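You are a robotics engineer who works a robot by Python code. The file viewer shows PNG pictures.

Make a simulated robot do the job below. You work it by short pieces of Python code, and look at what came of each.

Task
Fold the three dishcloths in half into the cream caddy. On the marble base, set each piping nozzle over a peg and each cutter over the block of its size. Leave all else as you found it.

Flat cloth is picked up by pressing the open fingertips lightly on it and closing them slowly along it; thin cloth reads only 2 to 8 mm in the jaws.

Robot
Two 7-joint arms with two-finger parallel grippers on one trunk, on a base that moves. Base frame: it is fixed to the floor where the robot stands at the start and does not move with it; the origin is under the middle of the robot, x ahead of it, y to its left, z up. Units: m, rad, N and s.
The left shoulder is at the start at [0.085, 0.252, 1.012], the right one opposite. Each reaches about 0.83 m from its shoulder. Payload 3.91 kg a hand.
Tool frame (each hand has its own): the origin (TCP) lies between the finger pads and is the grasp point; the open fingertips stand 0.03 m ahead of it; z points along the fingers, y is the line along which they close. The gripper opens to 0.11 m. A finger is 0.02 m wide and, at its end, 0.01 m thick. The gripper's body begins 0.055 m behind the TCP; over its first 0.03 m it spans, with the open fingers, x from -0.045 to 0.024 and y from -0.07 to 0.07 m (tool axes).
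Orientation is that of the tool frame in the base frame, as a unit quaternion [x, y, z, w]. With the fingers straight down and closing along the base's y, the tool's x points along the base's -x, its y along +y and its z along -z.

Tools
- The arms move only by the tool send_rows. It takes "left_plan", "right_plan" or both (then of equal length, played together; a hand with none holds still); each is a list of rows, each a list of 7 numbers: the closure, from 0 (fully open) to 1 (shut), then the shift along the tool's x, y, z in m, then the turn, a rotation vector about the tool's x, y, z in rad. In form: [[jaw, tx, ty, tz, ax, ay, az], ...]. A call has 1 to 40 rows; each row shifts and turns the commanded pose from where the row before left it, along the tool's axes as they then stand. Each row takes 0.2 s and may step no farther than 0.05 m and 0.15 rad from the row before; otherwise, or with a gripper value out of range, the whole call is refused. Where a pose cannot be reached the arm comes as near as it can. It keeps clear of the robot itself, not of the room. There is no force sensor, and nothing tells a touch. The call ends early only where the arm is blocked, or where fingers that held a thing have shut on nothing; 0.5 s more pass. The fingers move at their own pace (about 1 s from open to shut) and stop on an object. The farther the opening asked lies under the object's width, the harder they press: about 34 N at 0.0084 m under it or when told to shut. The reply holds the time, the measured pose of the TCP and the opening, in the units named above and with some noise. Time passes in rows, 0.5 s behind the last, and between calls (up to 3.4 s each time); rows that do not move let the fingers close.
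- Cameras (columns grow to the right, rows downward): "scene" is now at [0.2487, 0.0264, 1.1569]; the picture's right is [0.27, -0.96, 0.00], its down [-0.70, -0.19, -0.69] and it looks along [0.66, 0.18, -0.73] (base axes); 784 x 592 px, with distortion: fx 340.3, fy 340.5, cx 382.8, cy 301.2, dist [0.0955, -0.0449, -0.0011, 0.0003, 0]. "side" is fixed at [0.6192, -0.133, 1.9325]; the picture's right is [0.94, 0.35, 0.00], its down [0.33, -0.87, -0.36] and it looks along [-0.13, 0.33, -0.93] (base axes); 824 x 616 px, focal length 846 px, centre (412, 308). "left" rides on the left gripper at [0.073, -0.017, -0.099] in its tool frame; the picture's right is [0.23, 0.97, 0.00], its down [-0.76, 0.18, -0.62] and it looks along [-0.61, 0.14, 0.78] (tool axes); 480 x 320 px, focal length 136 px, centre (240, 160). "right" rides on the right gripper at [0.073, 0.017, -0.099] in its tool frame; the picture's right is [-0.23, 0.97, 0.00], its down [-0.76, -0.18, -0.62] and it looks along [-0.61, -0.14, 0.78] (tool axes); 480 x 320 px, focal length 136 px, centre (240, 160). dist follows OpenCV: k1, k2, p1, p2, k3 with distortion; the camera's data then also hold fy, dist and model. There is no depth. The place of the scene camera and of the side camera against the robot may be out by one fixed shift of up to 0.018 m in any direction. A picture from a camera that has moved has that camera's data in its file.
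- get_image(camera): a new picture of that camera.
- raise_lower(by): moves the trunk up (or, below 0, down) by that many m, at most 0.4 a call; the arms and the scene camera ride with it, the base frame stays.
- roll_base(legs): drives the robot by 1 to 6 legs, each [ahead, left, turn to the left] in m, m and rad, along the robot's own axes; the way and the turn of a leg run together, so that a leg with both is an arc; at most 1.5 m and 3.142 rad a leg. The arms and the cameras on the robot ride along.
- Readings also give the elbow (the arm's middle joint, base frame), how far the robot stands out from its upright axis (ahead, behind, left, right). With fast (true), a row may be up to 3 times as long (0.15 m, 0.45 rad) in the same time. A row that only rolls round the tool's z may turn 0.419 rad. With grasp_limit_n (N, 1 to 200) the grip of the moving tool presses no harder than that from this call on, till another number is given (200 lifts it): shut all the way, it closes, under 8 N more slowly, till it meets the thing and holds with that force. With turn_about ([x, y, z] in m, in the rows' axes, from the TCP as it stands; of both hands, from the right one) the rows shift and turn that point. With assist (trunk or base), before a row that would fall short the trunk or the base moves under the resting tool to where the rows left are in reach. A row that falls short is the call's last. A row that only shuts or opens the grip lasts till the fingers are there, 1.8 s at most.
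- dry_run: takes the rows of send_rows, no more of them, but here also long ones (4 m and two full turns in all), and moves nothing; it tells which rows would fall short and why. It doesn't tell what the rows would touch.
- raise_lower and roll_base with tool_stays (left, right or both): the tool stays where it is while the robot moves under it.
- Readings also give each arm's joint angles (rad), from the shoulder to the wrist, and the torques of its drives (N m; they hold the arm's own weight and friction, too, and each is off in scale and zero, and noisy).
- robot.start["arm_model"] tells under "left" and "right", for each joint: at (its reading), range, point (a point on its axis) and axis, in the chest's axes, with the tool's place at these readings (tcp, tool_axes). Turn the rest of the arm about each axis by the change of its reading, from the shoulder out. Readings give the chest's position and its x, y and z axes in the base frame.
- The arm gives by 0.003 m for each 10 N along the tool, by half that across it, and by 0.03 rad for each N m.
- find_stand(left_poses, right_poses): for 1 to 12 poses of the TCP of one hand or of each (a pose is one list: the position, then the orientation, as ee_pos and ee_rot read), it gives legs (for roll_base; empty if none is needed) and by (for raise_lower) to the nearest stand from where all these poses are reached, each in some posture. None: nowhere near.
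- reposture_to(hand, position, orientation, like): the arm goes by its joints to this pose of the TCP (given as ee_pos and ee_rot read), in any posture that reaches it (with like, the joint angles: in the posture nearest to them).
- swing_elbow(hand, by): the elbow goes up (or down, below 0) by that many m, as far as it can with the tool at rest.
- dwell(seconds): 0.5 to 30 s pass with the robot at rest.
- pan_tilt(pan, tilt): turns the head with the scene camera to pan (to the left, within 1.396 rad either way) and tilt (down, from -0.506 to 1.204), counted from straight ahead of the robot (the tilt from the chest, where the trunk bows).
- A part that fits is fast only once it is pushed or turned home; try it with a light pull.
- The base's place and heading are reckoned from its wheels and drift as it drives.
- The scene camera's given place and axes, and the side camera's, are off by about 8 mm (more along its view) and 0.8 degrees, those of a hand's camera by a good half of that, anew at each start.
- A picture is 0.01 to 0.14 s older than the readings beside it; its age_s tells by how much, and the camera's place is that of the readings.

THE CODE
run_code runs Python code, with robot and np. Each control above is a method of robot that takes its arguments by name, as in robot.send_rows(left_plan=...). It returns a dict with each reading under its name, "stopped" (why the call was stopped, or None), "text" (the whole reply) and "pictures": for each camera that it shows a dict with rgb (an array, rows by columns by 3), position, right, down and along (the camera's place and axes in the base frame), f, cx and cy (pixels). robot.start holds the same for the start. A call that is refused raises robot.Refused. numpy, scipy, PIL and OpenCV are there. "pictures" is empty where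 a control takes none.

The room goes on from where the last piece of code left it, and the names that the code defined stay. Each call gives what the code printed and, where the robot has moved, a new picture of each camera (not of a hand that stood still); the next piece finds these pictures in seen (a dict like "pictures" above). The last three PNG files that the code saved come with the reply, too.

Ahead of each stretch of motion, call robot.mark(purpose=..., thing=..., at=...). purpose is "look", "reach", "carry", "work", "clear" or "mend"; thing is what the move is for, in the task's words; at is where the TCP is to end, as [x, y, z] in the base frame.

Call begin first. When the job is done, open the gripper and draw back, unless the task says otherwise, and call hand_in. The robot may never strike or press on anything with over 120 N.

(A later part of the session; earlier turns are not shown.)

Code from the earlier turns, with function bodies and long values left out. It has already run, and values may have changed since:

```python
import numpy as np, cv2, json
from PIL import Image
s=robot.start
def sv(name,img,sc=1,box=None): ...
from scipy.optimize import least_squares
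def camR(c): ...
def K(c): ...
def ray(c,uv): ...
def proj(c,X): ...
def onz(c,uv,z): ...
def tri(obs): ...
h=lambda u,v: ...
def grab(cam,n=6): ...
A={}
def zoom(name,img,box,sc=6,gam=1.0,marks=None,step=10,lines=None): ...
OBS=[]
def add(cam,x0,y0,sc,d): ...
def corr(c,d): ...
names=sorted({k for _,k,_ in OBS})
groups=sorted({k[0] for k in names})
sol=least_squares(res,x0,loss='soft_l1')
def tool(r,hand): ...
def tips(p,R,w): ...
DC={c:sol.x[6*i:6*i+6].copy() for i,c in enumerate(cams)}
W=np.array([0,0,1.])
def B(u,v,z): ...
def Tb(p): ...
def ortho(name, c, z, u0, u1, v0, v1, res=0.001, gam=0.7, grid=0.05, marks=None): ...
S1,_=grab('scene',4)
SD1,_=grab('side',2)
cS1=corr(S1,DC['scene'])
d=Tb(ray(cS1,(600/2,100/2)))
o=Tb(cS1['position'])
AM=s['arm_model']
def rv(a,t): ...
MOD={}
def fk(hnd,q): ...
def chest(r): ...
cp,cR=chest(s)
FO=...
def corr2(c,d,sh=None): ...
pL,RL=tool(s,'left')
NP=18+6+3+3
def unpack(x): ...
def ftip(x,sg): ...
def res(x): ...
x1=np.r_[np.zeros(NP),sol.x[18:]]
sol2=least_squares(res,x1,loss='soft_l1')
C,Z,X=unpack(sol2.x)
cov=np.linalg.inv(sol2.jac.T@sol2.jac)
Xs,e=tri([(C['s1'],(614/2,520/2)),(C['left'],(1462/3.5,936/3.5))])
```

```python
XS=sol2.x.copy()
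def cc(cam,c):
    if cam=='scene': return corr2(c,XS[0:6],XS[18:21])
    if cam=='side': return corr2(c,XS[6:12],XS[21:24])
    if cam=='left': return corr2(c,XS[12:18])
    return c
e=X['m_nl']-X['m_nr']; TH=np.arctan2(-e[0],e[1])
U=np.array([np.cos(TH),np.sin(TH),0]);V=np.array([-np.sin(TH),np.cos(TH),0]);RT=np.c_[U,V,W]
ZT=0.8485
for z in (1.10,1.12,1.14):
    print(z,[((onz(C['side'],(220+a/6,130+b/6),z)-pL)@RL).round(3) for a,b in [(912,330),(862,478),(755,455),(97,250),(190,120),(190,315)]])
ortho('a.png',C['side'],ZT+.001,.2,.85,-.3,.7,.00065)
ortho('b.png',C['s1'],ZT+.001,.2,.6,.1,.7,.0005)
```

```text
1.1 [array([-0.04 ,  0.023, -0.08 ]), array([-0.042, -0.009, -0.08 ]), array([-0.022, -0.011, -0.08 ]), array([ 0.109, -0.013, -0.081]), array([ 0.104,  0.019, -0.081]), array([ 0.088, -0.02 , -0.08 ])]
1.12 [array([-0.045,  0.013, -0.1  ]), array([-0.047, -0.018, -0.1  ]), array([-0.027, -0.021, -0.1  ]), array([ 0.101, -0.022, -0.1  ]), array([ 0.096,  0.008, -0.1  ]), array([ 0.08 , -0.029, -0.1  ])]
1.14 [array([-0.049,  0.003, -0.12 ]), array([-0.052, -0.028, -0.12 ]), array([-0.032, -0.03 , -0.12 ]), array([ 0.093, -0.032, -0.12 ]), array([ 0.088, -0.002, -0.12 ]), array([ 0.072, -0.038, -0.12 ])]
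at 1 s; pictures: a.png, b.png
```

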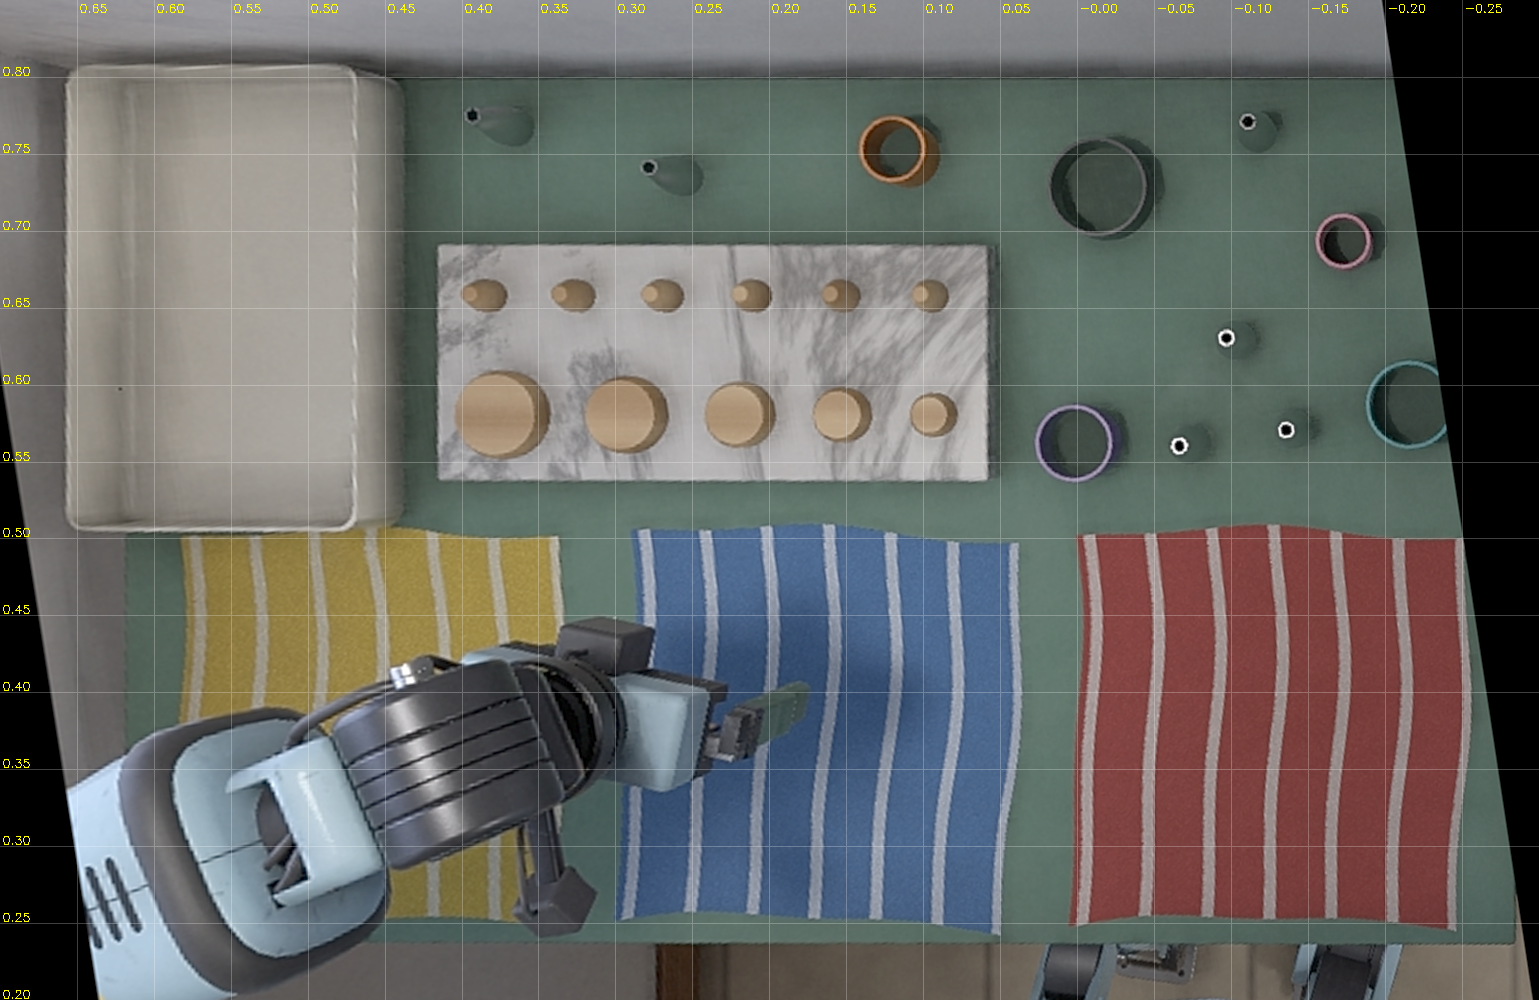

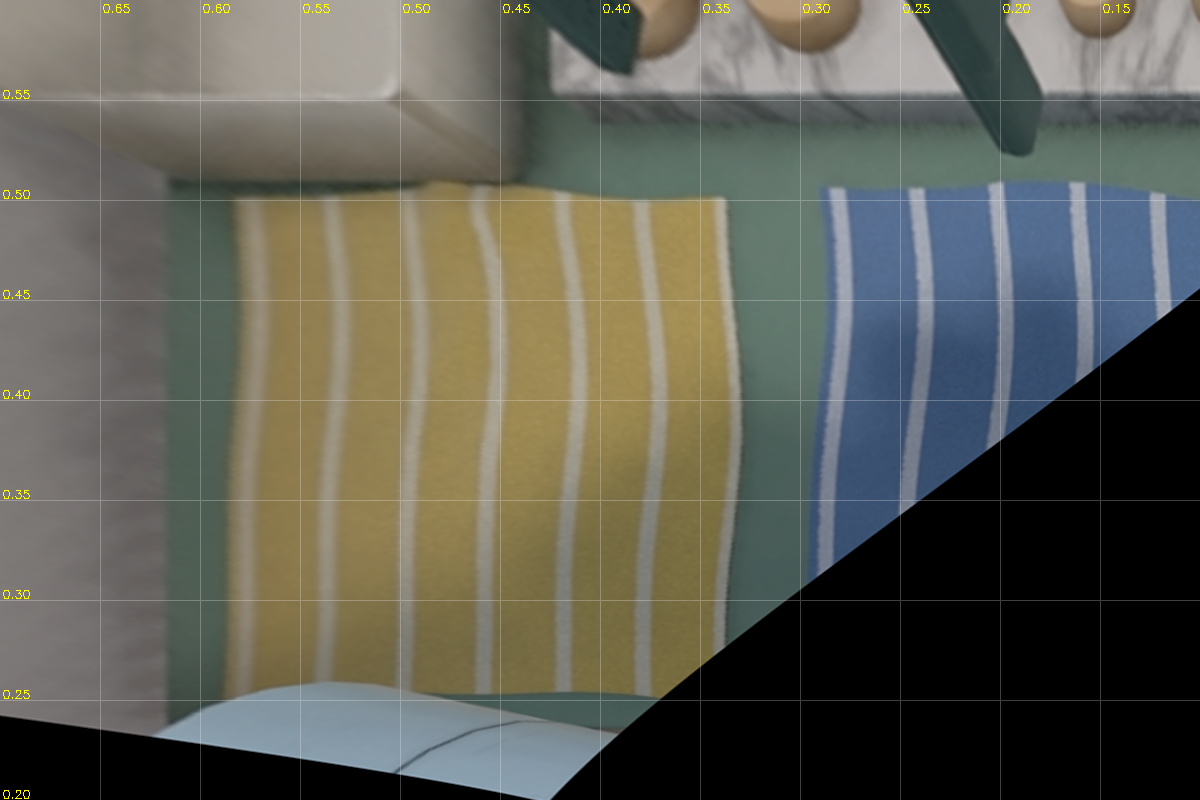

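```python
def Rx(t): 
    t=np.asarray(t,float);c,s_=np.cos(t),np.sin(t);o=np.zeros_like(t);i=o+1
    return np.stack([np.stack([i,o,o],-1),np.stack([o,c,-s_],-1),np.stack([o,s_,c],-1)],-2)
def Ry(t): 
    t=np.asarray(t,float);c,s_=np.cos(t),np.sin(t);o=np.zeros_like(t);i=o+1
    return np.stack([np.stack([c,o,s_],-1),np.stack([o,i,o],-1),np.stack([-s_,o,c],-1)],-2)
def Rz(t): 
    t=np.asarray(t,float);c,s_=np.cos(t),np.sin(t);o=np.zeros_like(t);i=o+1
    return np.stack([np.stack([c,-s_,o],-1),np.stack([s_,c,o],-1),np.stack([o,o,i],-1)],-2)
RNG=MOD['left']['rng']; R0=np.diag([-1.,1,-1]); MIR=np.diag([1.,-1,1])
PSI=np.radians(np.arange(-180,180,3.))
wrap=lambda a:(a+np.pi)%(2*np.pi)-np.pi
def ik_all(hnd,p,R):
    """p,R in chest axes -> q[n,7], elbow[n,3], psi[n] (0 = elbow toward chest -z, + = outward)"""
    if hnd=='right': p=MIR@p; R=MIR@R@MIR
    S=np.array([.02,.252,0]);Wp=p-.19*R[:,2];d=Wp-S;L=np.linalg.norm(d)
    a=np.hypot(.03,.333);b=np.hypot(.03,.307);cth=(L*L-a*a-b*b)/(2*a*b)
    if abs(cth)>1: return np.zeros((0,7)),np.zeros((0,3)),np.zeros(0)
    q4=np.arccos(cth)+np.arctan(.03/.333)+np.arctan(.03/.307)
    e0=np.array([.03,0,-.333]);w0=e0+Ry(-q4)@np.array([-.03,0,-.307])
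    n0=w0/L;m0=e0-n0*(e0@n0);rad=np.linalg.norm(m0);m0/=rad;F0=np.c_[n0,m0,np.cross(n0,m0)]
    n=d/L;r1=np.array([0,0,-1.]);r1-=n*(r1@n);r1/=np.linalg.norm(r1);r2=np.cross(n,r1)
    m=np.cos(PSI)[:,None]*r1+np.sin(PSI)[:,None]*r2
    F=np.stack([np.tile(n,(len(PSI),1)),m,np.cross(n,m)],-1);R3=F@F0.T
    E=S+R3@e0;Q=[]
    Rw=np.swapaxes(R3@Ry(-q4),1,2)@R@R0.T
    for s2 in(1,-1):
        # R3=Ry(-q1)Rx(q2)Rz(q3)
        q2=np.arcsin(np.clip(-R3[:,1,2],-1,1)); 
        if s2<0:q2=np.pi-q2
        q1=-np.arctan2(s2*R3[:,0,2],s2*R3[:,2,2]);q3=np.arctan2(s2*R3[:,1,0],s2*R3[:,1,1])
        for s6 in(1,-1):
            bt=s6*np.arccos(np.clip(Rw[:,2,2],-1,1));q5=np.arctan2(s6*Rw[:,1,2],s6*Rw[:,0,2]);q7=np.arctan2(s6*Rw[:,2,1],-s6*Rw[:,2,0])
            Q.append(np.c_[wrap(q1),wrap(q2),q3,np.full(len(PSI),q4),q5,-bt,q7])
    Q=np.concatenate(Q);E=np.tile(E,(4,1));ps=np.tile(PSI,4)
    if hnd=='right':E=E@MIR
    return Q,E,ps
def margin(Q): return np.minimum(Q-RNG[:,0],RNG[:,1]-Q).min(-1)
for hnd in('left','right'):
    q=np.array(s[hnd+'_joint angles']);p,R,P,_=fk(hnd,q);Q,E,ps=ik_all(hnd,p,R);i=np.abs(Q-q).max(1).argmin();print(Q[i].round(3),q,np.degrees(ps[i]),E[i].round(3),P[3].round(3))
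def chest_at(u,v,phi,up):
    f=1-up/.242; bow=.612*f
    Rb=Rz(np.radians(phi)); return np.array([u,v,0])+Rb@np.array([.069*f,0,1.024+up]),Rb@Ry(bow)
def tR(yaw=0,back=0,right=0):
    """tool orientation in table axes: yaw about z; wrist leaning back (-u) and to the right (-v), degrees"""
    return Rx(np.radians(right))@Ry(np.radians(-back))@Rz(np.radians(yaw))@R0
def clr(P,r):
    P=np.atleast_2d(P);u,v,z=P.T
    left=np.where((z>.96-r)&(z<1.06+r),.615,.64)-v; back=.802-u
    fr=np.hypot(np.maximum(.165-u,0),np.maximum(v+.32,0)); hd=np.hypot(u-.125,v+.353)-.012
    tb=np.hypot(np.maximum(.237-u,0),np.maximum(z-np.where(u>.5,.905,.855),0))
    return np.min([left,back,fr,hd,tb],0)-r
def postures(hnd,ch,p,R,mm=.08):
    cp,cR=ch;Q,E,ps=ik_all(hnd,cR.T@(np.array(p)-cp),cR.T@R)
    if len(Q)==0: return Q,E,ps,np.zeros(0)
    ok=margin(Q)>mm;Q,E,ps=Q[ok],E[ok],ps[ok]
    Ew=E@cR.T+cp;Wp=np.array(p)-.19*R[:,2]
    cl=np.minimum(clr(Ew,.06),clr(Ew*.4+.6*Wp,.06)) if len(Q) else np.zeros(0)
    return Q,Ew,ps,cl
def rngs(a,step=3):
    a=np.unique(np.round(a).astype(int))
    if len(a)==0:return '-'
    br=np.where(np.diff(a)>step)[0];st=np.r_[a[0],a[br+1]];en=np.r_[a[br],a[-1]]
    return ','.join('%d..%d'%x for x in zip(st,en))
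def rep(ch,items):
    out=[]
    for nm,hnd,p,R in items:
        Q,E,ps,cl=postures(hnd,ch,p,R)
        out.append('%s[%s|%s q4=%.2f]'%(nm,rngs(np.degrees(ps)),rngs(np.degrees(ps[cl>.025])),Q[0,3] if len(Q) else -1))
    return ' '.join(out)
lay=[('Ls','left',(.56,.575,.98),tR(0,5,25)),('Le','left',(.56,.47,.885),tR(0,5,10)),('Rs','right',(.735,.575,.98),tR(0,20,25)),('Re','right',(.735,.47,.885),tR(0,20,10)),
('Ly','left',(.29,.465,.88),tR()),('Ry','right',(.468,.46,.88),tR())]
for up in (0,.08,.16,.24):
    for st in [(.05,.2,25),(.05,.25,35),(.1,.2,20),(.0,.25,45)]:
        print(up,st,rep(chest_at(*st,up),lay))
```

```text
[ 0.166  2.196  0.912  2.142  2.23  -1.548  0.984] [ 0.195  2.208  0.876  2.142  2.241 -1.531  0.969] 105.00000000000001 [0.003 0.508 0.214] [-0.003  0.506  0.216]
[ 1.737  2.249 -0.475  2.361 -0.83   1.841 -2.764] [ 1.744  2.243 -0.476  2.361 -0.831  1.848 -2.759] 33.0 [-0.18  -0.52  -0.007] [-0.178 -0.521 -0.008]
0 (0.05, 0.2, 25) Ls[111..156|- q4=1.33] Le[93..171|168..171 q4=1.41] Rs[-|- q4=-1.00] Re[18..162|18..45,75..162 q4=0.78] Ly[-|- q4=-1.00] Ry[93..171|99..171 q4=1.48]
0 (0.05, 0.25, 35) Ls[117..177|- q4=1.04] Le[93..168|- q4=1.11] Rs[-9..153|-9..9,54..153 q4=1.01] Re[-18..-18,39..141|81..141 q4=1.36] Ly[102..156|- q4=2.28] Ry[90..153|96..153 q4=1.89]
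0 (0.1, 0.2, 20) Ls[111..138|- q4=1.68] Le[96..153|- q4=1.76] Rs[-|- q4=-1.00] Re[39..171|84..171 q4=0.89] Ly[-|- q4=-1.00] Ry[96..174|105..174 q4=1.48]
0 (0.0, 0.25, 45) Ls[-|- q4=-1.00] Le[-|- q4=-1.00] Rs[-144..-135,-54..129|-144..-135,-54..3,45..129 q4=1.07] Re[-147..-141,-54..-33,24..120|-147..-141,69..120 q4=1.38] Ly[102..165|- q4=1.94] Ry[81..132|87..132 q4=1.97]
0.08 (0.05, 0.2, 25) Ls[90..159|- q4=1.30] Le[69..159|153..159 q4=1.32] Rs[-|- q4=-1.00] Re[9..150|9..150 q4=0.52] Ly[78..150|- q4=2.40] Ry[72..171|72..171 q4=1.41]
0.08 (0.05, 0.25, 35) Ls[87..168|168..168 q4=1.02] Le[60..147|- q4=1.02] Rs[-15..147|-15..147 q4=0.95] Re[-21..141|60..141 q4=1.24] Ly[84..174|- q4=2.24] Ry[75..159|78..159 q4=1.82]
0.08 (0.1, 0.2, 20) Ls[96..150|- q4=1.67] Le[78..156|- q4=1.69] Rs[-|- q4=-1.00] Re[33..156|33..156 q4=0.70] Ly[-|- q4=-1.00] Ry[75..162|78..162 q4=1.42]
0.08 (0.0, 0.25, 45) Ls[-|- q4=-1.00] Le[-|- q4=-1.00] Rs[-141..-129,-57..132|-141..-129,-57..132 q4=1.01] Re[-144..-132,-54..126|-144..-132,-54..-39,57..126 q4=1.27] Ly[81..177|177..177 q4=1.89] Ry[69..138|72..138 q4=1.90]
0.16 (0.05, 0.2, 25) Ls[63..150|- q4=1.19] Le[9..150|9..39,135..150 q4=1.14] Rs[-|- q4=-1.00] Re[-|- q4=-1.00] Ly[63..138|- q4=2.26] Ry[39..153|39..153 q4=1.25]
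0.16 (0.05, 0.25, 35) Ls[39..150|150..150 q4=0.89] Le[66..114|96..114 q4=0.79] Rs[-24..144|-24..144 q4=0.75] Re[-30..138|-30..138 q4=1.02] Ly[66..159|- q4=2.12] Ry[54..147|54..147 q4=1.68]
0.16 (0.1, 0.2, 20) Ls[78..144|- q4=1.59] Le[54..147|- q4=1.54] Rs[-|- q4=-1.00] Re[-|- q4=-1.00] Ly[-|- q4=-1.00] Ry[42..141|42..141 q4=1.27]
0.16 (0.0, 0.25, 45) Ls[-|- q4=-1.00] Le[-|- q4=-1.00] Rs[-141..-96,-84..138|-141..-96,-84..138 q4=0.83] Re[-141..-111,-69..135|-141..-111,-69..135 q4=1.05] Ly[60..159|- q4=1.77] Ry[54..135|54..135 q4=1.76]
0.24 (0.05, 0.2, 25) Ls[-6..141|-6..30,45..45,135..141 q4=0.97] Le[3..138|3..138 q4=0.81] Rs[-|- q4=-1.00] Re[-|- q4=-1.00] Ly[42..129|- q4=2.06] Ry[12..138|12..138 q4=0.97]
0.24 (0.05, 0.25, 35) Ls[54..111|54..111 q4=0.56] Le[-|- q4=-1.00] Rs[-|- q4=-1.00] Re[-141..-120,-63..138|-141..-120,-63..138 q4=0.56] Ly[39..138|- q4=1.92] Ry[18..138|18..138 q4=1.46]
0.24 (0.1, 0.2, 20) Ls[-15..0,51..138|-15..0 q4=1.42] Le[-12..138|-12..30,138..138 q4=1.30] Rs[-|- q4=-1.00] Re[-|- q4=-1.00] Ly[42..123|- q4=2.28] Ry[27..120|27..120 q4=1.02]
0.24 (0.0, 0.25, 45) Ls[-|- q4=-1.00] Le[-|- q4=-1.00] Rs[-|- q4=-1.00] Re[-138..141|-138..141 q4=0.63] Ly[27..144|- q4=1.58] Ry[24..135|24..135 q4=1.53]
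at 1 s; pictures: none, as the robot has not moved
```

```python
cSD1=cc('side',SD1)
for z in (1.0,1.05,1.1):
    print(z,[onz(cSD1,uv,z).round(3) for uv in [(172,240),(155,268),(42,512),(25,527),(195,145),(165,228),(62,72),(40,100)]])
for vv in (.60,.62,.64,.655):
    out=[]
    for uv in [(614/2,512/2),(614/2,528/2),(60/2,604/2),(60/2,622/2),(60/2,657/2),(400/2,552/2)]:
        d=Tb(ray(C['s1'],uv));o=Tb(C['s1']['position']);out.append((o+d*(vv-o[1])/d[1])[[0,2]].round(3))
    o2=[]
    for uv in [(1460/3.5,932/3.5),(1490/3.5,973/3.5),(1680/3.5,865/3.5),(1680/3.5,930/3.5)]:
        d=Tb(ray(C['left'],uv));o=Tb(C['left']['position']);o2.append((o+d*(vv-o[1])/d[1])[[0,2]].round(3))
    print(vv,out,'|',o2)
for nm,uv,z in [('skirt bottom',(400/2,436/2),0),('skirt top',(400/2,402/2),.07)]: print(nm,Tb(onz(C['side'],uv,z)).round(3))
for uv in [(600/2,20/2),(612/2,180/2),(630/2,400/2)]:
    d=Tb(ray(C['s1'],uv));o=Tb(C['s1']['position']);print([(uu,(o+d*(uu-o[0])/d[0])[1].round(3)) for uu in (.8,.81,.82)])
for uv in [(1285/2,40/2),(1300/2,5/2)]:
    d=Tb(ray(C['side'],uv));o=Tb(C['side']['position']);print([(uu,(o+d*(uu-o[0])/d[0])[1:].round(3)) for uu in (.8,.81,.82)])
zoom('a.png',S1['rgb'],(0,200,340,360),4,.6)
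zoom('b.png',A['left']['rgb'],(330,140,480,320),6,.5)
zoom('c.png',SD1['rgb'],(0,0,300,616),2,.6)
```

```text
1.0 [array([0.202, 0.185, 1.   ]), array([0.199, 0.145, 1.   ]), array([ 0.214, -0.156,  1.   ]), array([ 0.205, -0.176,  1.   ]), array([0.17 , 0.316, 1.   ]), array([0.187, 0.197, 1.   ]), array([-0.042,  0.356,  1.   ]), array([-0.047,  0.307,  1.   ])]
1.05 [array([0.225, 0.168, 1.05 ]), array([0.222, 0.13 , 1.05 ]), array([ 0.236, -0.155,  1.05 ]), array([ 0.227, -0.174,  1.05 ]), array([0.195, 0.292, 1.05 ]), array([0.21 , 0.179, 1.05 ]), array([-0.006,  0.33 ,  1.05 ]), array([-0.011,  0.284,  1.05 ])]
1.1 [array([0.247, 0.151, 1.1  ]), array([0.245, 0.115, 1.1  ]), array([ 0.258, -0.153,  1.1  ]), array([ 0.25 , -0.171,  1.1  ]), array([0.219, 0.268, 1.1  ]), array([0.234, 0.162, 1.1  ]), array([0.03 , 0.303, 1.1  ]), array([0.025, 0.26 , 1.1  ])]
0.6 [array([0.729, 1.048]), array([0.727, 1.031]), array([0.309, 1.06 ]), array([0.306, 1.05 ]), array([0.301, 1.029]), array([0.503, 1.051])] | [array([0.725, 1.028]), array([0.727, 1.048]), array([0.603, 1.031]), array([0.627, 1.051])]
0.62 [array([0.746, 1.043]), array([0.744, 1.025]), array([0.311, 1.055]), array([0.308, 1.044]), array([0.303, 1.023]), array([0.512, 1.046])] | [array([0.742, 1.024]), array([0.745, 1.045]), array([0.615, 1.027]), array([0.64 , 1.047])]
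0.64 [array([0.763, 1.037]), array([0.761, 1.019]), array([0.313, 1.05 ]), array([0.31 , 1.039]), array([0.305, 1.016]), array([0.521, 1.04 ])] | [array([0.76, 1.02]), array([0.763, 1.041]), array([0.627, 1.023]), array([0.653, 1.044])]
0.655 [array([0.776, 1.033]), array([0.774, 1.014]), array([0.315, 1.046]), array([0.312, 1.035]), array([0.306, 1.012]), array([0.528, 1.036])] | [array([0.774, 1.016]), array([0.776, 1.039]), array([0.636, 1.019]), array([0.663, 1.042])]
skirt bottom [-0.084  0.639  0.   ]
skirt top [-0.071  0.653  0.07 ]
[(0.8, np.float64(0.644)), (0.81, np.float64(0.655)), (0.82, np.float64(0.667))]
[(0.8, np.float64(0.644)), (0.81, np.float64(0.655)), (0.82, np.float64(0.666))]
[(0.8, np.float64(0.641)), (0.81, np.float64(0.652)), (0.82, np.float64(0.663))]
[(0.8, array([0.624, 0.927])), (0.81, array([0.665, 0.88 ])), (0.82, array([0.706, 0.834]))]
[(0.8, array([0.62 , 0.969])), (0.81, array([0.66 , 0.924])), (0.82, array([0.701, 0.879]))]
at 1 s; pictures: a.png, b.png, c.png
```

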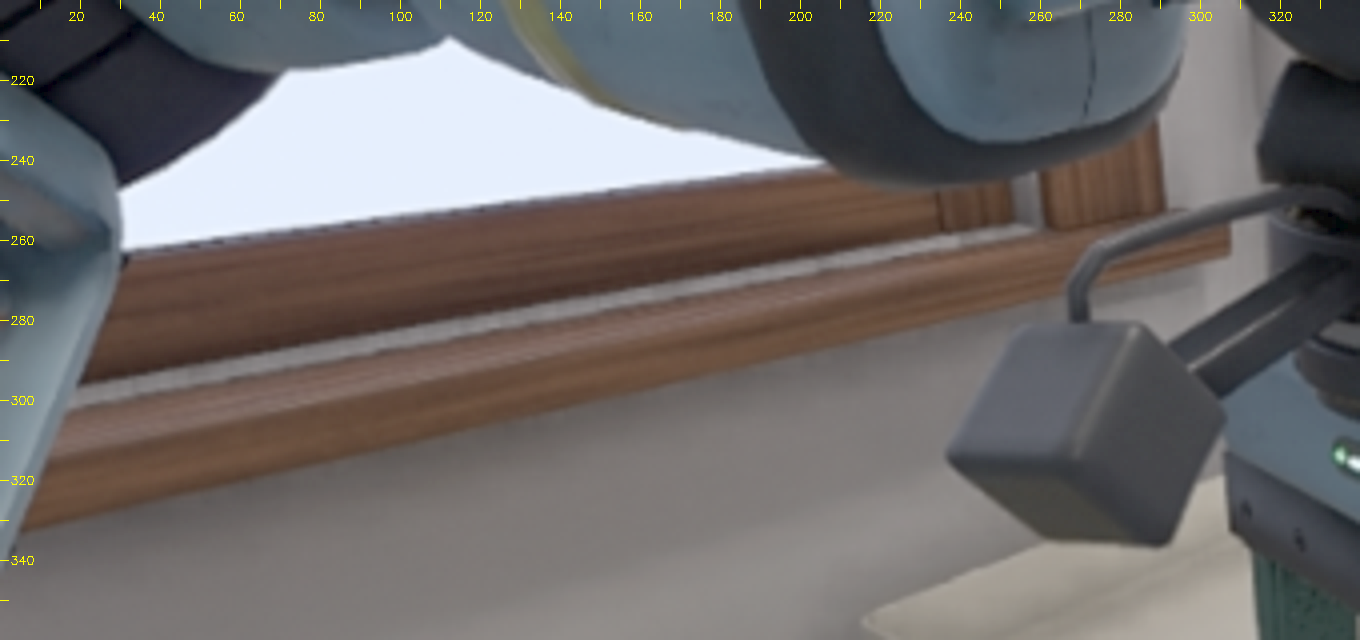

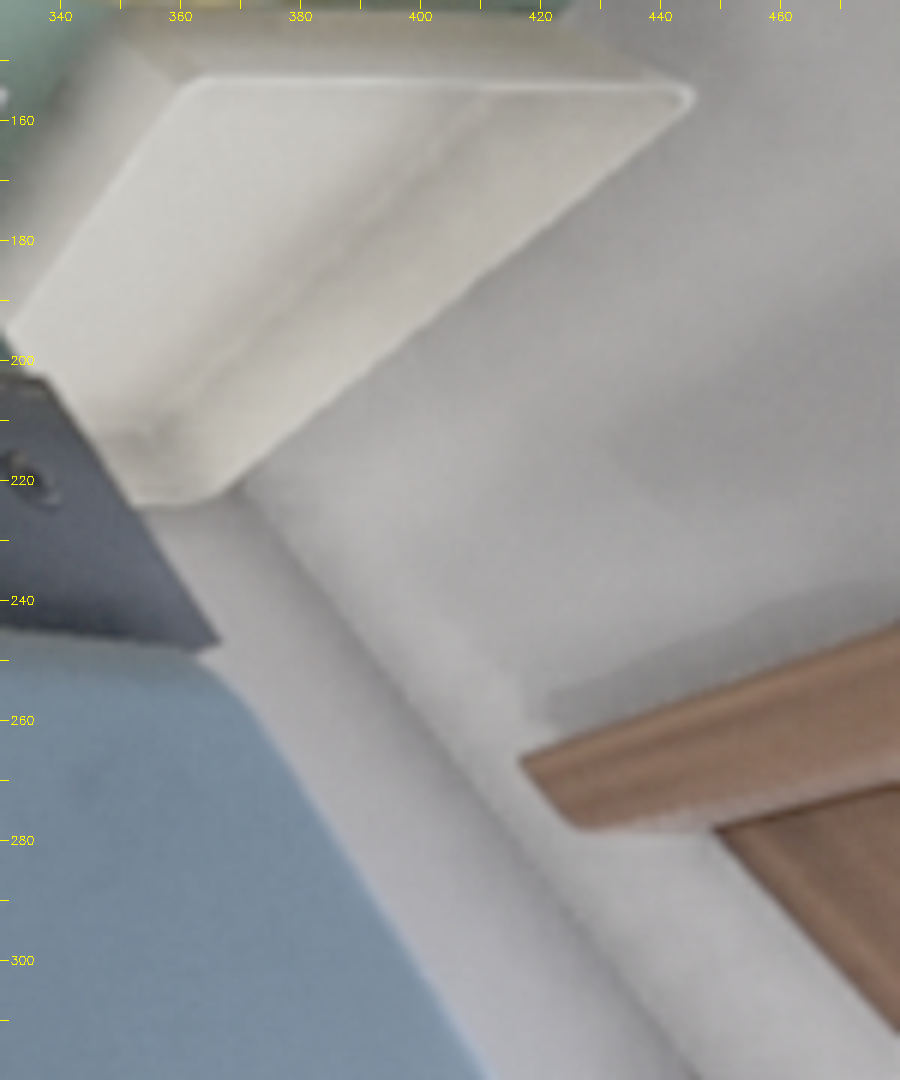

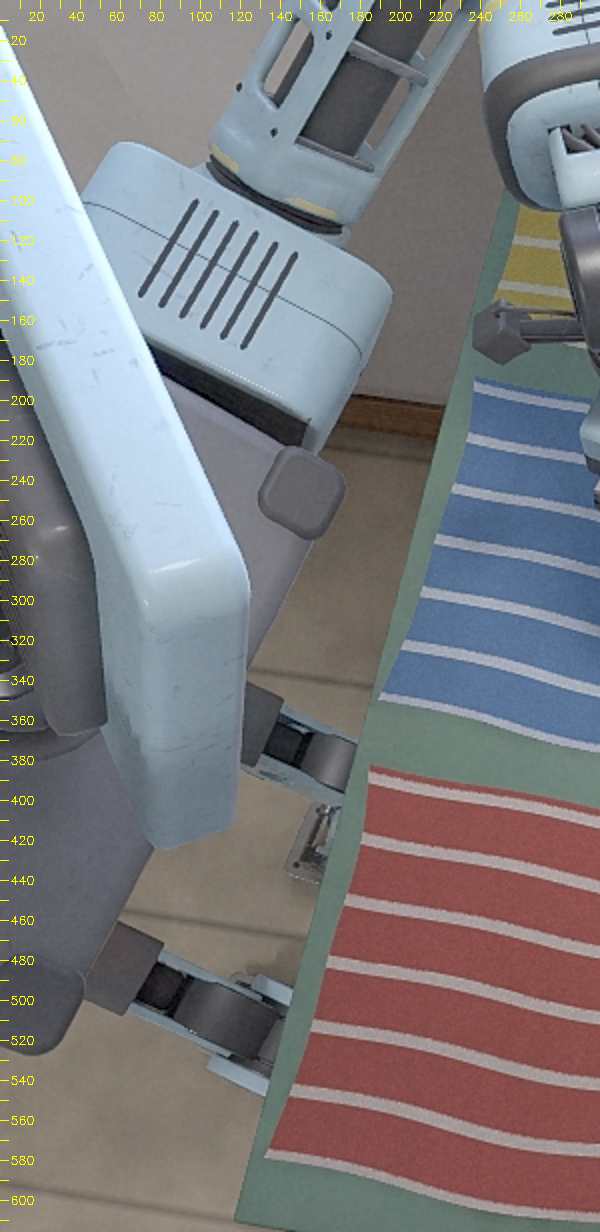

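```python
def sdbox(P,lo,hi):
    q=np.maximum(np.array(lo)-P,P-np.array(hi)); return np.linalg.norm(np.maximum(q,0),axis=-1)+np.minimum(q.max(-1),0)
def env(P,tab=True):
    u,v,z=P[...,0],P[...,1],P[...,2]
    d=[np.where(z>1.04,.635,.653)-v,.808-u,sdbox(P,[-.5,.612,1.022],[.75,.7,1.05]),sdbox(P,[.165,-.9,0],[.8,-.32,1.8]),sdbox(P,[.113,-.365,.55],[.17,-.341,1.6])]
    if tab: d+=[sdbox(P,[.237,-.285,.81],[.8,.62,.85]),sdbox(P,[.51,-.25,.81],[.8,.62,.90])]
    return np.min(d,0)
def armpts(S,E,Wp):
    # sphere centres [n,k,3] and radii
    E=np.atleast_2d(E);pts=[S*(1-t)+E*t for t in(.35,.55,.75,1)]+[E*(1-t)+Wp*t for t in(.25,.5,.7)]+[np.tile(Wp,(len(E),1))]
    return np.stack(pts,1),np.array([.05,.05,.05,.055,.05,.06,.06,.05])
HANDP=np.array([[x,y,z] for x in(-.024,.024) for y in(-.062,.062) for z in(-.055,-.1)]+[[-.048,y,z] for y in(-.02,.02) for z in(-.06,-.11)]+[[.1,y,-.11] for y in(-.035,.035)]+[[.075,y,-.09] for y in(-.035,.035)])
def evalarm(hnd,ch,p,R,mm=.1):
    cp,cR=ch;p=np.array(p);Q,E,ps=ik_all(hnd,cR.T@(p-cp),cR.T@R)
    if len(Q)==0: return None
    ok=margin(Q)>mm
    if not ok.any(): return None
    Q,E,ps=Q[ok],E[ok],ps[ok];Ew=E@cR.T+cp;Wp=p-.19*R[:,2];S=cp+cR@np.array([.02,.252 if hnd=='left' else -.252,0])
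    P,r=armpts(S,Ew,Wp);ce=(env(P)-r).min(1)
    Pc=(P-cp)@cR;cs=(sdbox(Pc,[-.125,-.175,-.35],[.125,.175,.09])-r).min(1)
    ch_=env(p+HANDP@R.T,False).min()
    return dict(Q=Q,E=Ew,ps=ps,ce=ce,cs=cs,ch=ch_,P=P,r=r)
def bodyclr(ch):
    cp,cR=ch;pts=np.array([[x,y,z] for x in(.125,) for y in(-.175,.175) for z in np.linspace(-.35,.09,23)]+[[x,y,z] for x in(-.09,.13) for y in(-.31,.31) for z in(-.06,.06)])
    return env(pts@cR.T+cp).min()
def score(x,verbose=False,mode='lr'):
    u0,v0,phi,up,lb,lr,rb,rr,lr2,rr2=x;ch=chest_at(u0,v0,phi,up);sc=[bodyclr(ch)];inf=[]
    vs,ve=(.58,.47) if mode=='lr' else (.465,.575)
    for hnd,p,R in [('left',(.56,vs,.975),tR(0,lb,lr)),('left',(.56,ve,.885),tR(0,lb,lr2)),('right',(.735,vs,.975),tR(0,rb,rr)),('right',(.735,ve,.885),tR(0,rb,rr2))]:
        e=evalarm(hnd,ch,p,R)
        if e is None:
            S=ch[0]+ch[1]@np.array([.02,.252 if hnd=='left' else -.252,0]);sc.append(-.1-max(0,np.linalg.norm(np.array(p)-.19*R[:,2]-S)-.64));continue
        c=np.minimum(e['ce'],e['cs']+.015);i=c.argmax();sc+=[c[i],e['ch']+.01,(e['Q'][0,3]-.5)*.1]
        inf.append((hnd,round(np.degrees(e['ps'][i])),e['E'][i].round(3),round(e['ce'][i],3),round(e['cs'][i],3),round(e['ch'],3),round(e['Q'][0,3],2),rngs(np.degrees(e['ps'][(e['ce']>.005)&(e['cs']>0)]))))
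    if verbose: print(np.round(x,3),'min',round(min(sc),3),'body',round(sc[0],3),*inf,sep='\n  ')
    return -min(sc)
from scipy.optimize import differential_evolution
import time
for mode,b2 in(('lr',15),('rl',45)):
    t=time.time()
    de=differential_evolution(score,[(-.05,.15),(.05,.35),(0,45),(0,.24),(0,25),(0,45),(0,35),(0,45),(0,b2),(0,b2)],args=(False,mode),maxiter=45,popsize=10,seed=1,polish=False,tol=1e-4)
    print(mode,time.time()-t);score(de.x,True,mode)
```

```text
lr 13.802119970321655
[4.5000e-02 1.9300e-01 3.0294e+01 3.7000e-02 1.6313e+01 4.2303e+01
 2.2073e+01 4.4799e+01 5.4800e-01 6.9410e+00]
  min
  0.027
  body
  0.031
  ('left', 165, array([0.242, 0.55 , 1.238]), np.float64(0.03), np.float64(0.013), np.float64(0.017), np.float64(1.41), '156..171')
  ('left', 165, array([0.252, 0.553, 1.22 ]), np.float64(0.027), np.float64(0.012), np.float64(0.088), np.float64(1.42), '54..60,159..165')
  ('right', 99, array([0.526, 0.181, 1.076]), np.float64(0.094), np.float64(0.027), np.float64(0.018), np.float64(0.77), '18..153')
  ('right', 99, array([0.533, 0.169, 1.056]), np.float64(0.094), np.float64(0.032), np.float64(0.051), np.float64(0.84), '12..150')
rl 14.22718596458435
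[3.6000e-02 1.5100e-01 3.6620e+01 3.8000e-02 2.1710e+01 4.3440e+00
 2.8755e+01 3.8412e+01 2.9134e+01 4.4369e+01]
  min
  0.03
  body
  0.03
  ('left', 150, array([0.202, 0.544, 1.211]), np.float64(0.036), np.float64(0.015), np.float64(0.088), np.float64(1.24), '57..69,132..174')
  ('left', 63, array([0.21 , 0.568, 0.936]), np.float64(0.03), np.float64(0.02), np.float64(0.037), np.float64(1.27), '48..75,144..162')
  ('right', 93, array([0.573, 0.063, 1.078]), np.float64(0.114), np.float64(0.076), np.float64(0.06), np.float64(1.31), '-12..-6,51..141')
  ('right', 96, array([0.527, 0.174, 1.026]), np.float64(0.051), np.float64(0.035), np.float64(0.059), np.float64(0.8), '54..147')
at 1 s; pictures: none, as the robot has not moved
```

```python
im=ortho('a.png',C['scene'],ZT+.001,.24,.52,-.27,.31,.0004,grid=0)
im2=ortho('b.png',C['s1'],ZT+.001,.40,.54,.32,.60,.0002,grid=0)
# stripe wiggle of the red cloth
g=ortho(None,C['scene'],ZT+.001,.27,.50,-.26,.0,.0002,grid=0).astype(float)[:,:,1]
from scipy.ndimage import gaussian_filter1d as gf
us=.5-(np.arange(g.shape[0])+.5)*.0002; vs=-(np.arange(g.shape[1])+.5)*.0002
cv_=np.full((700,1200,3),255,np.uint8)
for k,v0 in enumerate([-.05,-.09,-.13,-.17]):
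    m=np.abs(vs-v0)<.016; w=np.clip(g[:,m]-95,0,40); c=(w*vs[m]).sum(1)/np.maximum(w.sum(1),1e-6)
    d1=gf(c,8,order=1)/.0002
    pts=np.c_[np.arange(len(c)),100+k*150+d1*600].astype(np.int32); cv2.polylines(cv_,[pts],False,(0,0,0),1)
for u in np.arange(.28,.5,.01):
    x=int((.5-u)/.0002); cv2.line(cv_,(x,0),(x,700),(200,200,255),1); cv2.putText(cv_,'%.2f'%u,(x-14,690),0,.4,(0,0,0),1)
Image.fromarray(cv_).save('c.png')
```

```text
at 1 s; pictures: a.png, b.png, c.png
```

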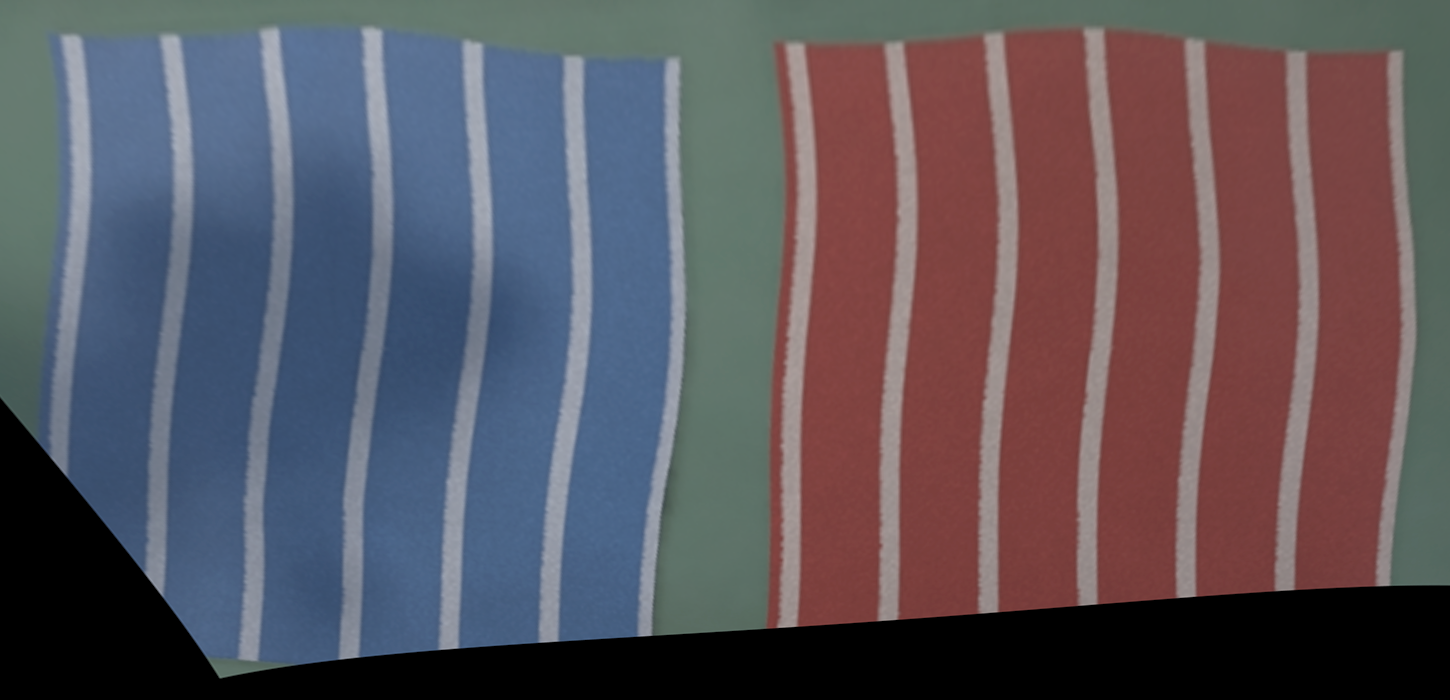

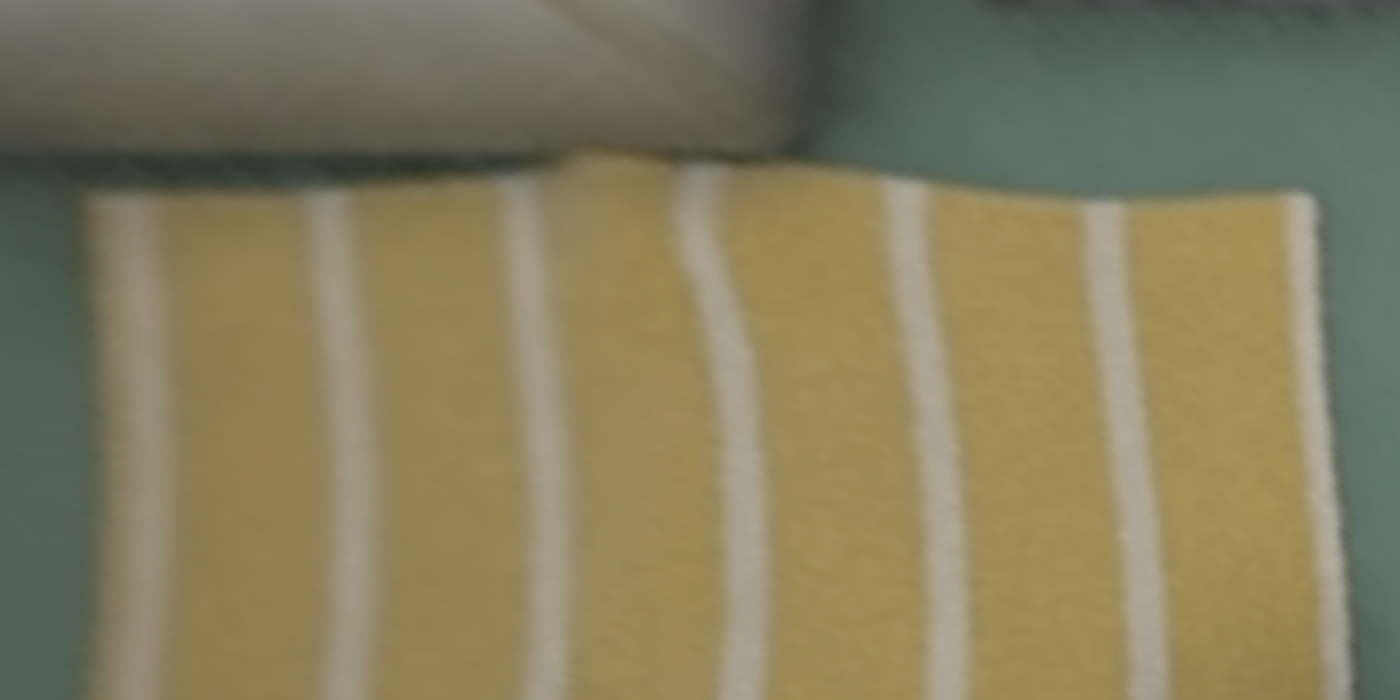

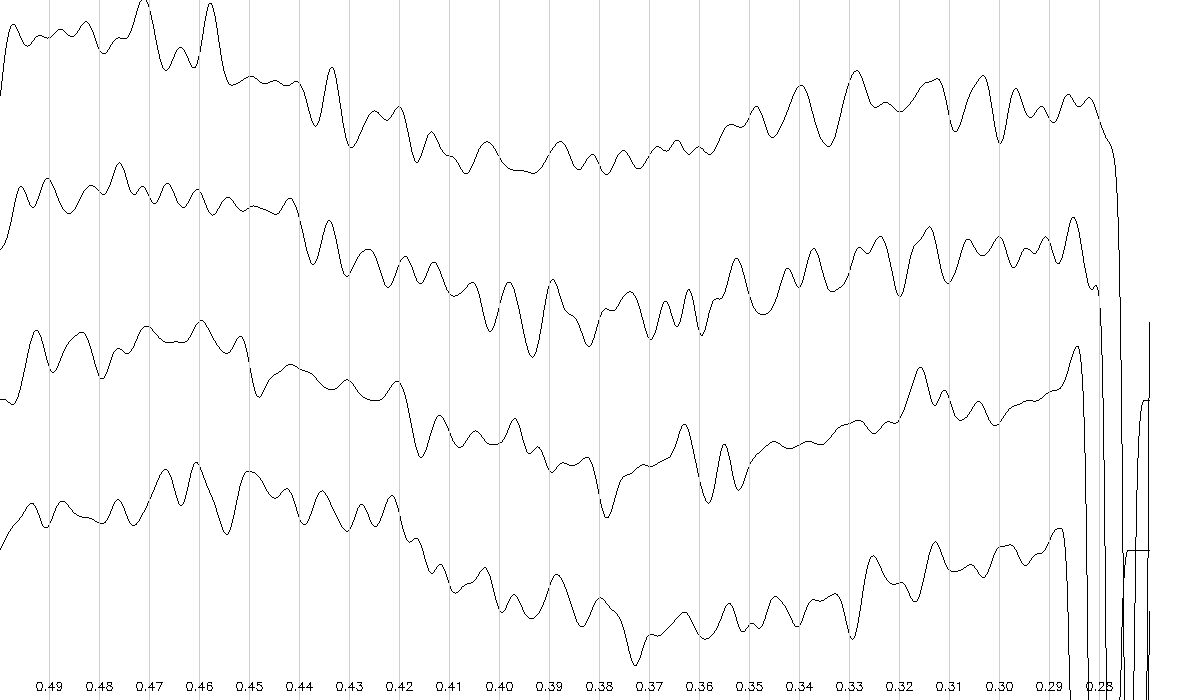

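```python
src='''
import numpy as np, cv2
from scipy.spatial import cKDTree
import scipy.sparse as sp
class Cloth:
    def __init__(S,n=17,L=.25,c=.015,mu=.6,muc=.5,shear=1.,th=.004):
        S.n=n;S.h=h=L/(n-1);S.mu=mu;S.muc=muc;S.th=th
        a,b=np.meshgrid(np.arange(n),np.arange(n),indexing='ij');S.id=I=a*n+b
        S.x=np.c_[a.ravel()*h-L/2,b.ravel()*h-L/2,np.zeros(n*n)];S.x0=S.x.copy();S.v=np.zeros_like(S.x)
        S.sets=[]
        for k in(0,1):
            S.sets+=[(I[k:-1:2].ravel(),I[k+1::2].ravel(),h,1.),(I[:,k:-1:2].ravel(),I[:,k+1::2].ravel(),h,1.)]
        T=[]
        for k in(0,1):
            i=[];j=[]
            for p in range(k,n-1,2):
                for q in range(n-1):
                    if (p+q)%2: 
                        i.append(I[p,q]);j.append(I[p+1,q+1]);T+=[(I[p,q],I[p+1,q],I[p+1,q+1]),(I[p,q],I[p+1,q+1],I[p,q+1])]
                    else: 
                        i.append(I[p+1,q]);j.append(I[p,q+1]);T+=[(I[p,q],I[p+1,q],I[p,q+1]),(I[p+1,q],I[p+1,q+1],I[p,q+1])]
            i=np.array(i);j=np.array(j)
            for m in(0,1): S.sets.append((i[m::2],j[m::2],h*2**.5,shear))
        S.T=np.array(T)
        D2=sp.diags([1,-2,1],[0,1,2],shape=(n-2,n));D1=sp.diags([-1,1],[0,1],shape=(n-1,n));E=sp.eye(n)
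        A=sp.vstack([sp.kron(D2,E),sp.kron(E,D2),2**.5*sp.kron(D1,D1)]);S.K=(A.T@A).tocsr()*9.81*c**3/h**4
        S.pin=np.zeros(0,int);S.k=0;S.pairs=None
    def findpairs(S):
        cen=S.x[S.T].mean(1);m=cKDTree(S.x).sparse_distance_matrix(cKDTree(cen),S.h*.9+S.th,output_type='ndarray')
        i,t=m['i'],m['j'];ok=np.linalg.norm(S.x0[i]-S.x0[S.T[t]].mean(1),axis=1)>S.h*1.7
        S.pairs=(i[ok],S.T[t[ok]])
    def step(S,dt,target=None):
        x0=S.x;S.v+=dt*(np.array([0,0,-9.81])-S.K@x0-4*S.v);x=x0+dt*S.v
        w=np.ones(len(x))
        if len(S.pin): x[S.pin]=target;w[S.pin]=1e-6
        for i,j,l,k in S.sets:
            d=x[j]-x[i];L=np.sqrt((d*d).sum(1));cor=d*(k*(L-l)/L/(w[i]+w[j]))[:,None];x[i]+=w[i,None]*cor;x[j]-=w[j,None]*cor
        if S.k%10==0:S.findpairs()
        S.k+=1;i,T=S.pairs
        if len(i):
            a=x[T[:,0]];e1=x[T[:,1]]-a;e2=x[T[:,2]]-a;p=x[i]-a;nn=np.cross(e1,e2);A2=(nn*nn).sum(1)+1e-16
            b1=(np.cross(p,e2)*nn).sum(1)/A2;b2=(np.cross(e1,p)*nn).sum(1)/A2;b=np.c_[1-b1-b2,b1,b2];nn/=np.sqrt(A2)[:,None]
            d=(p*nn).sum(1);ok=(b.min(1)>-.1)&(np.abs(d)<S.th)
            if ok.any():
                i=i[ok];T=T[ok];b=np.clip(b[ok],0,1);b/=b.sum(1)[:,None];nn=nn[ok];d=d[ok]
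                r0=x0[i]-(x0[T]*b[:,:,None]).sum(1);sg=np.sign((r0*nn).sum(1));nn*=sg[:,None];pen=np.minimum(S.th-d*sg,2e-4)
                r=x[i]-(x[T]*b[:,:,None]).sum(1)-r0;r-=nn*(r*nn).sum(1)[:,None];rl=np.linalg.norm(r,axis=1)+1e-12
                cor=(nn*pen[:,None]-r*np.minimum(1,S.muc*pen/rl)[:,None])/(w[i]+(b*b*w[T]).sum(1))[:,None]*.4
                np.add.at(x,i,cor*w[i,None]);np.add.at(x,T.ravel(),-(cor[:,None,:]*(b*w[T])[:,:,None]).reshape(-1,3))
        g=(x[:,2]<0)&(w>.5)
        if g.any():
            pen=-x[g,2];r=x[g,:2]-x0[g,:2];rl=np.linalg.norm(r,axis=1)+1e-12;x[g,:2]-=r*np.minimum(1,S.mu*pen/rl)[:,None];x[g,2]=0
        S.v=(x-x0)/dt;S.x=x
    def move(S,idx,f,T,dt=5e-4,snap=None):
        S.pin=np.array(idx,int);p0=S.x[S.pin].copy();N=int(T/dt)
        for k in range(N):
            S.step(dt,f(p0,(k+1)/N) if len(idx) else None)
            if snap is not None and (k+1)%(N//snap[1])==0: snap[0].append(S.draw())
        S.pin=np.zeros(0,int)
    def draw(S,sz=220,view=None,cen=(0,0,0)):
        im=np.full((sz,sz,3),(70,110,90),np.uint8);x=S.x-cen
        if view is not None:x=x@view.T
        nn=np.cross(x[S.T[:,1]]-x[S.T[:,0]],x[S.T[:,2]]-x[S.T[:,0]]);nn/=np.linalg.norm(nn,axis=1)[:,None]+1e-12
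        P=np.c_[sz/2-x[:,1]*sz/.34,sz/2-x[:,0]*sz/.34]
        for t in np.argsort(x[S.T,2].mean(1)):
            sh=.45+.55*abs(nn[t]@np.array([.35,.35,.87]));col=np.array((90,130,240) if nn[t,2]>0 else (240,200,90))*sh
            cv2.fillConvexPoly(im,np.round(P[S.T[t]]*8).astype(np.int32),tuple(int(v) for v in col),8,3)
        return im
def sm(t): return t*t*(3-2*t)
def fold_mid(c,H,shear=1.,T=2.4):
    S=Cloth(c=c,shear=shear);n=S.n;idx=[S.id[n//2,-1]];ims=[]
    def f(p0,t):
        a=np.pi*sm(t);return p0+np.array([0,-.125*(1-np.cos(a)),H*np.sin(a)**.8+.01*t])
    S.move(idx,f,T,snap=(ims,4));S.move([],None,.4);ims.append(S.draw());return S,ims
def job(a):
    return fold_mid(*a)[1]
'''
open('clothsim.py','w').write(src)
import importlib,sys,os
sys.path.insert(0,os.getcwd())
import clothsim; importlib.reload(clothsim)
print(os.cpu_count())
t=time.time();rows=[]
for c,H in [(.008,.11),(.008,.04),(.018,.11),(.018,.04)]:
    rows.append(np.hstack(clothsim.job((c,H))));print(time.time()-t)
Image.fromarray(np.vstack(rows)).save('a.png')
```

```text
2
2.7780559062957764
6.058888912200928
9.116344213485718
12.310749530792236
at 1 s; pictures: a.png
```

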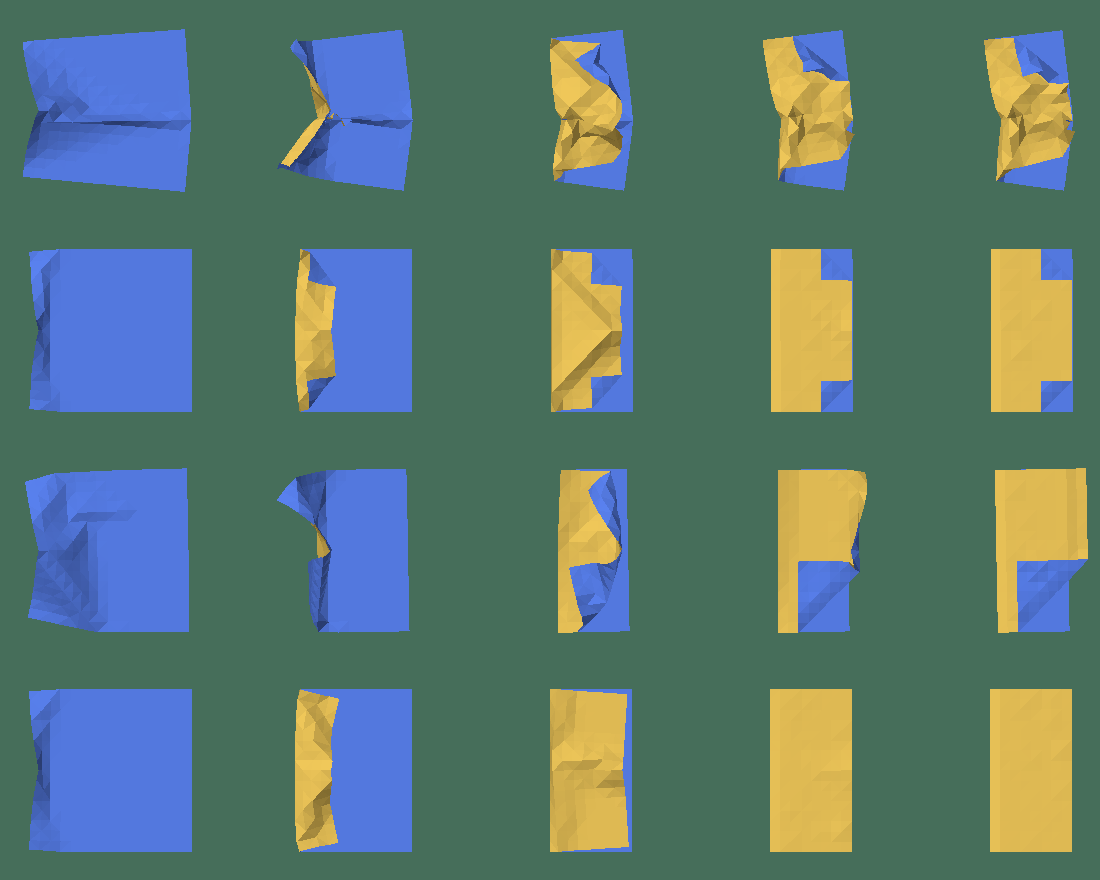

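```python
t=time.time();rows=[]
for c,sh,muc in [(.006,1,.5),(.012,1,.8),(.012,.02,.8),(.025,1,.8)]:
    row=[]
    for H in (.015,.028,.045,.065):
        S=clothsim.Cloth(c=c,shear=sh,muc=muc,mu=.8);n=S.n
        def f(p0,t):
            a=np.pi*clothsim.sm(t);return p0+np.array([0,-.125*(1-np.cos(a)),H*np.sin(a)**.6+.01*t])
        S.move([S.id[n//2,-1]],f,2.4);S.move([],None,.3);row.append(S.draw())
    rows.append(np.hstack(row))
print(time.time()-t)
Image.fromarray(np.vstack(rows)).save('a.png')
```

```text
47.114888191223145
at 1 s; pictures: a.png
```

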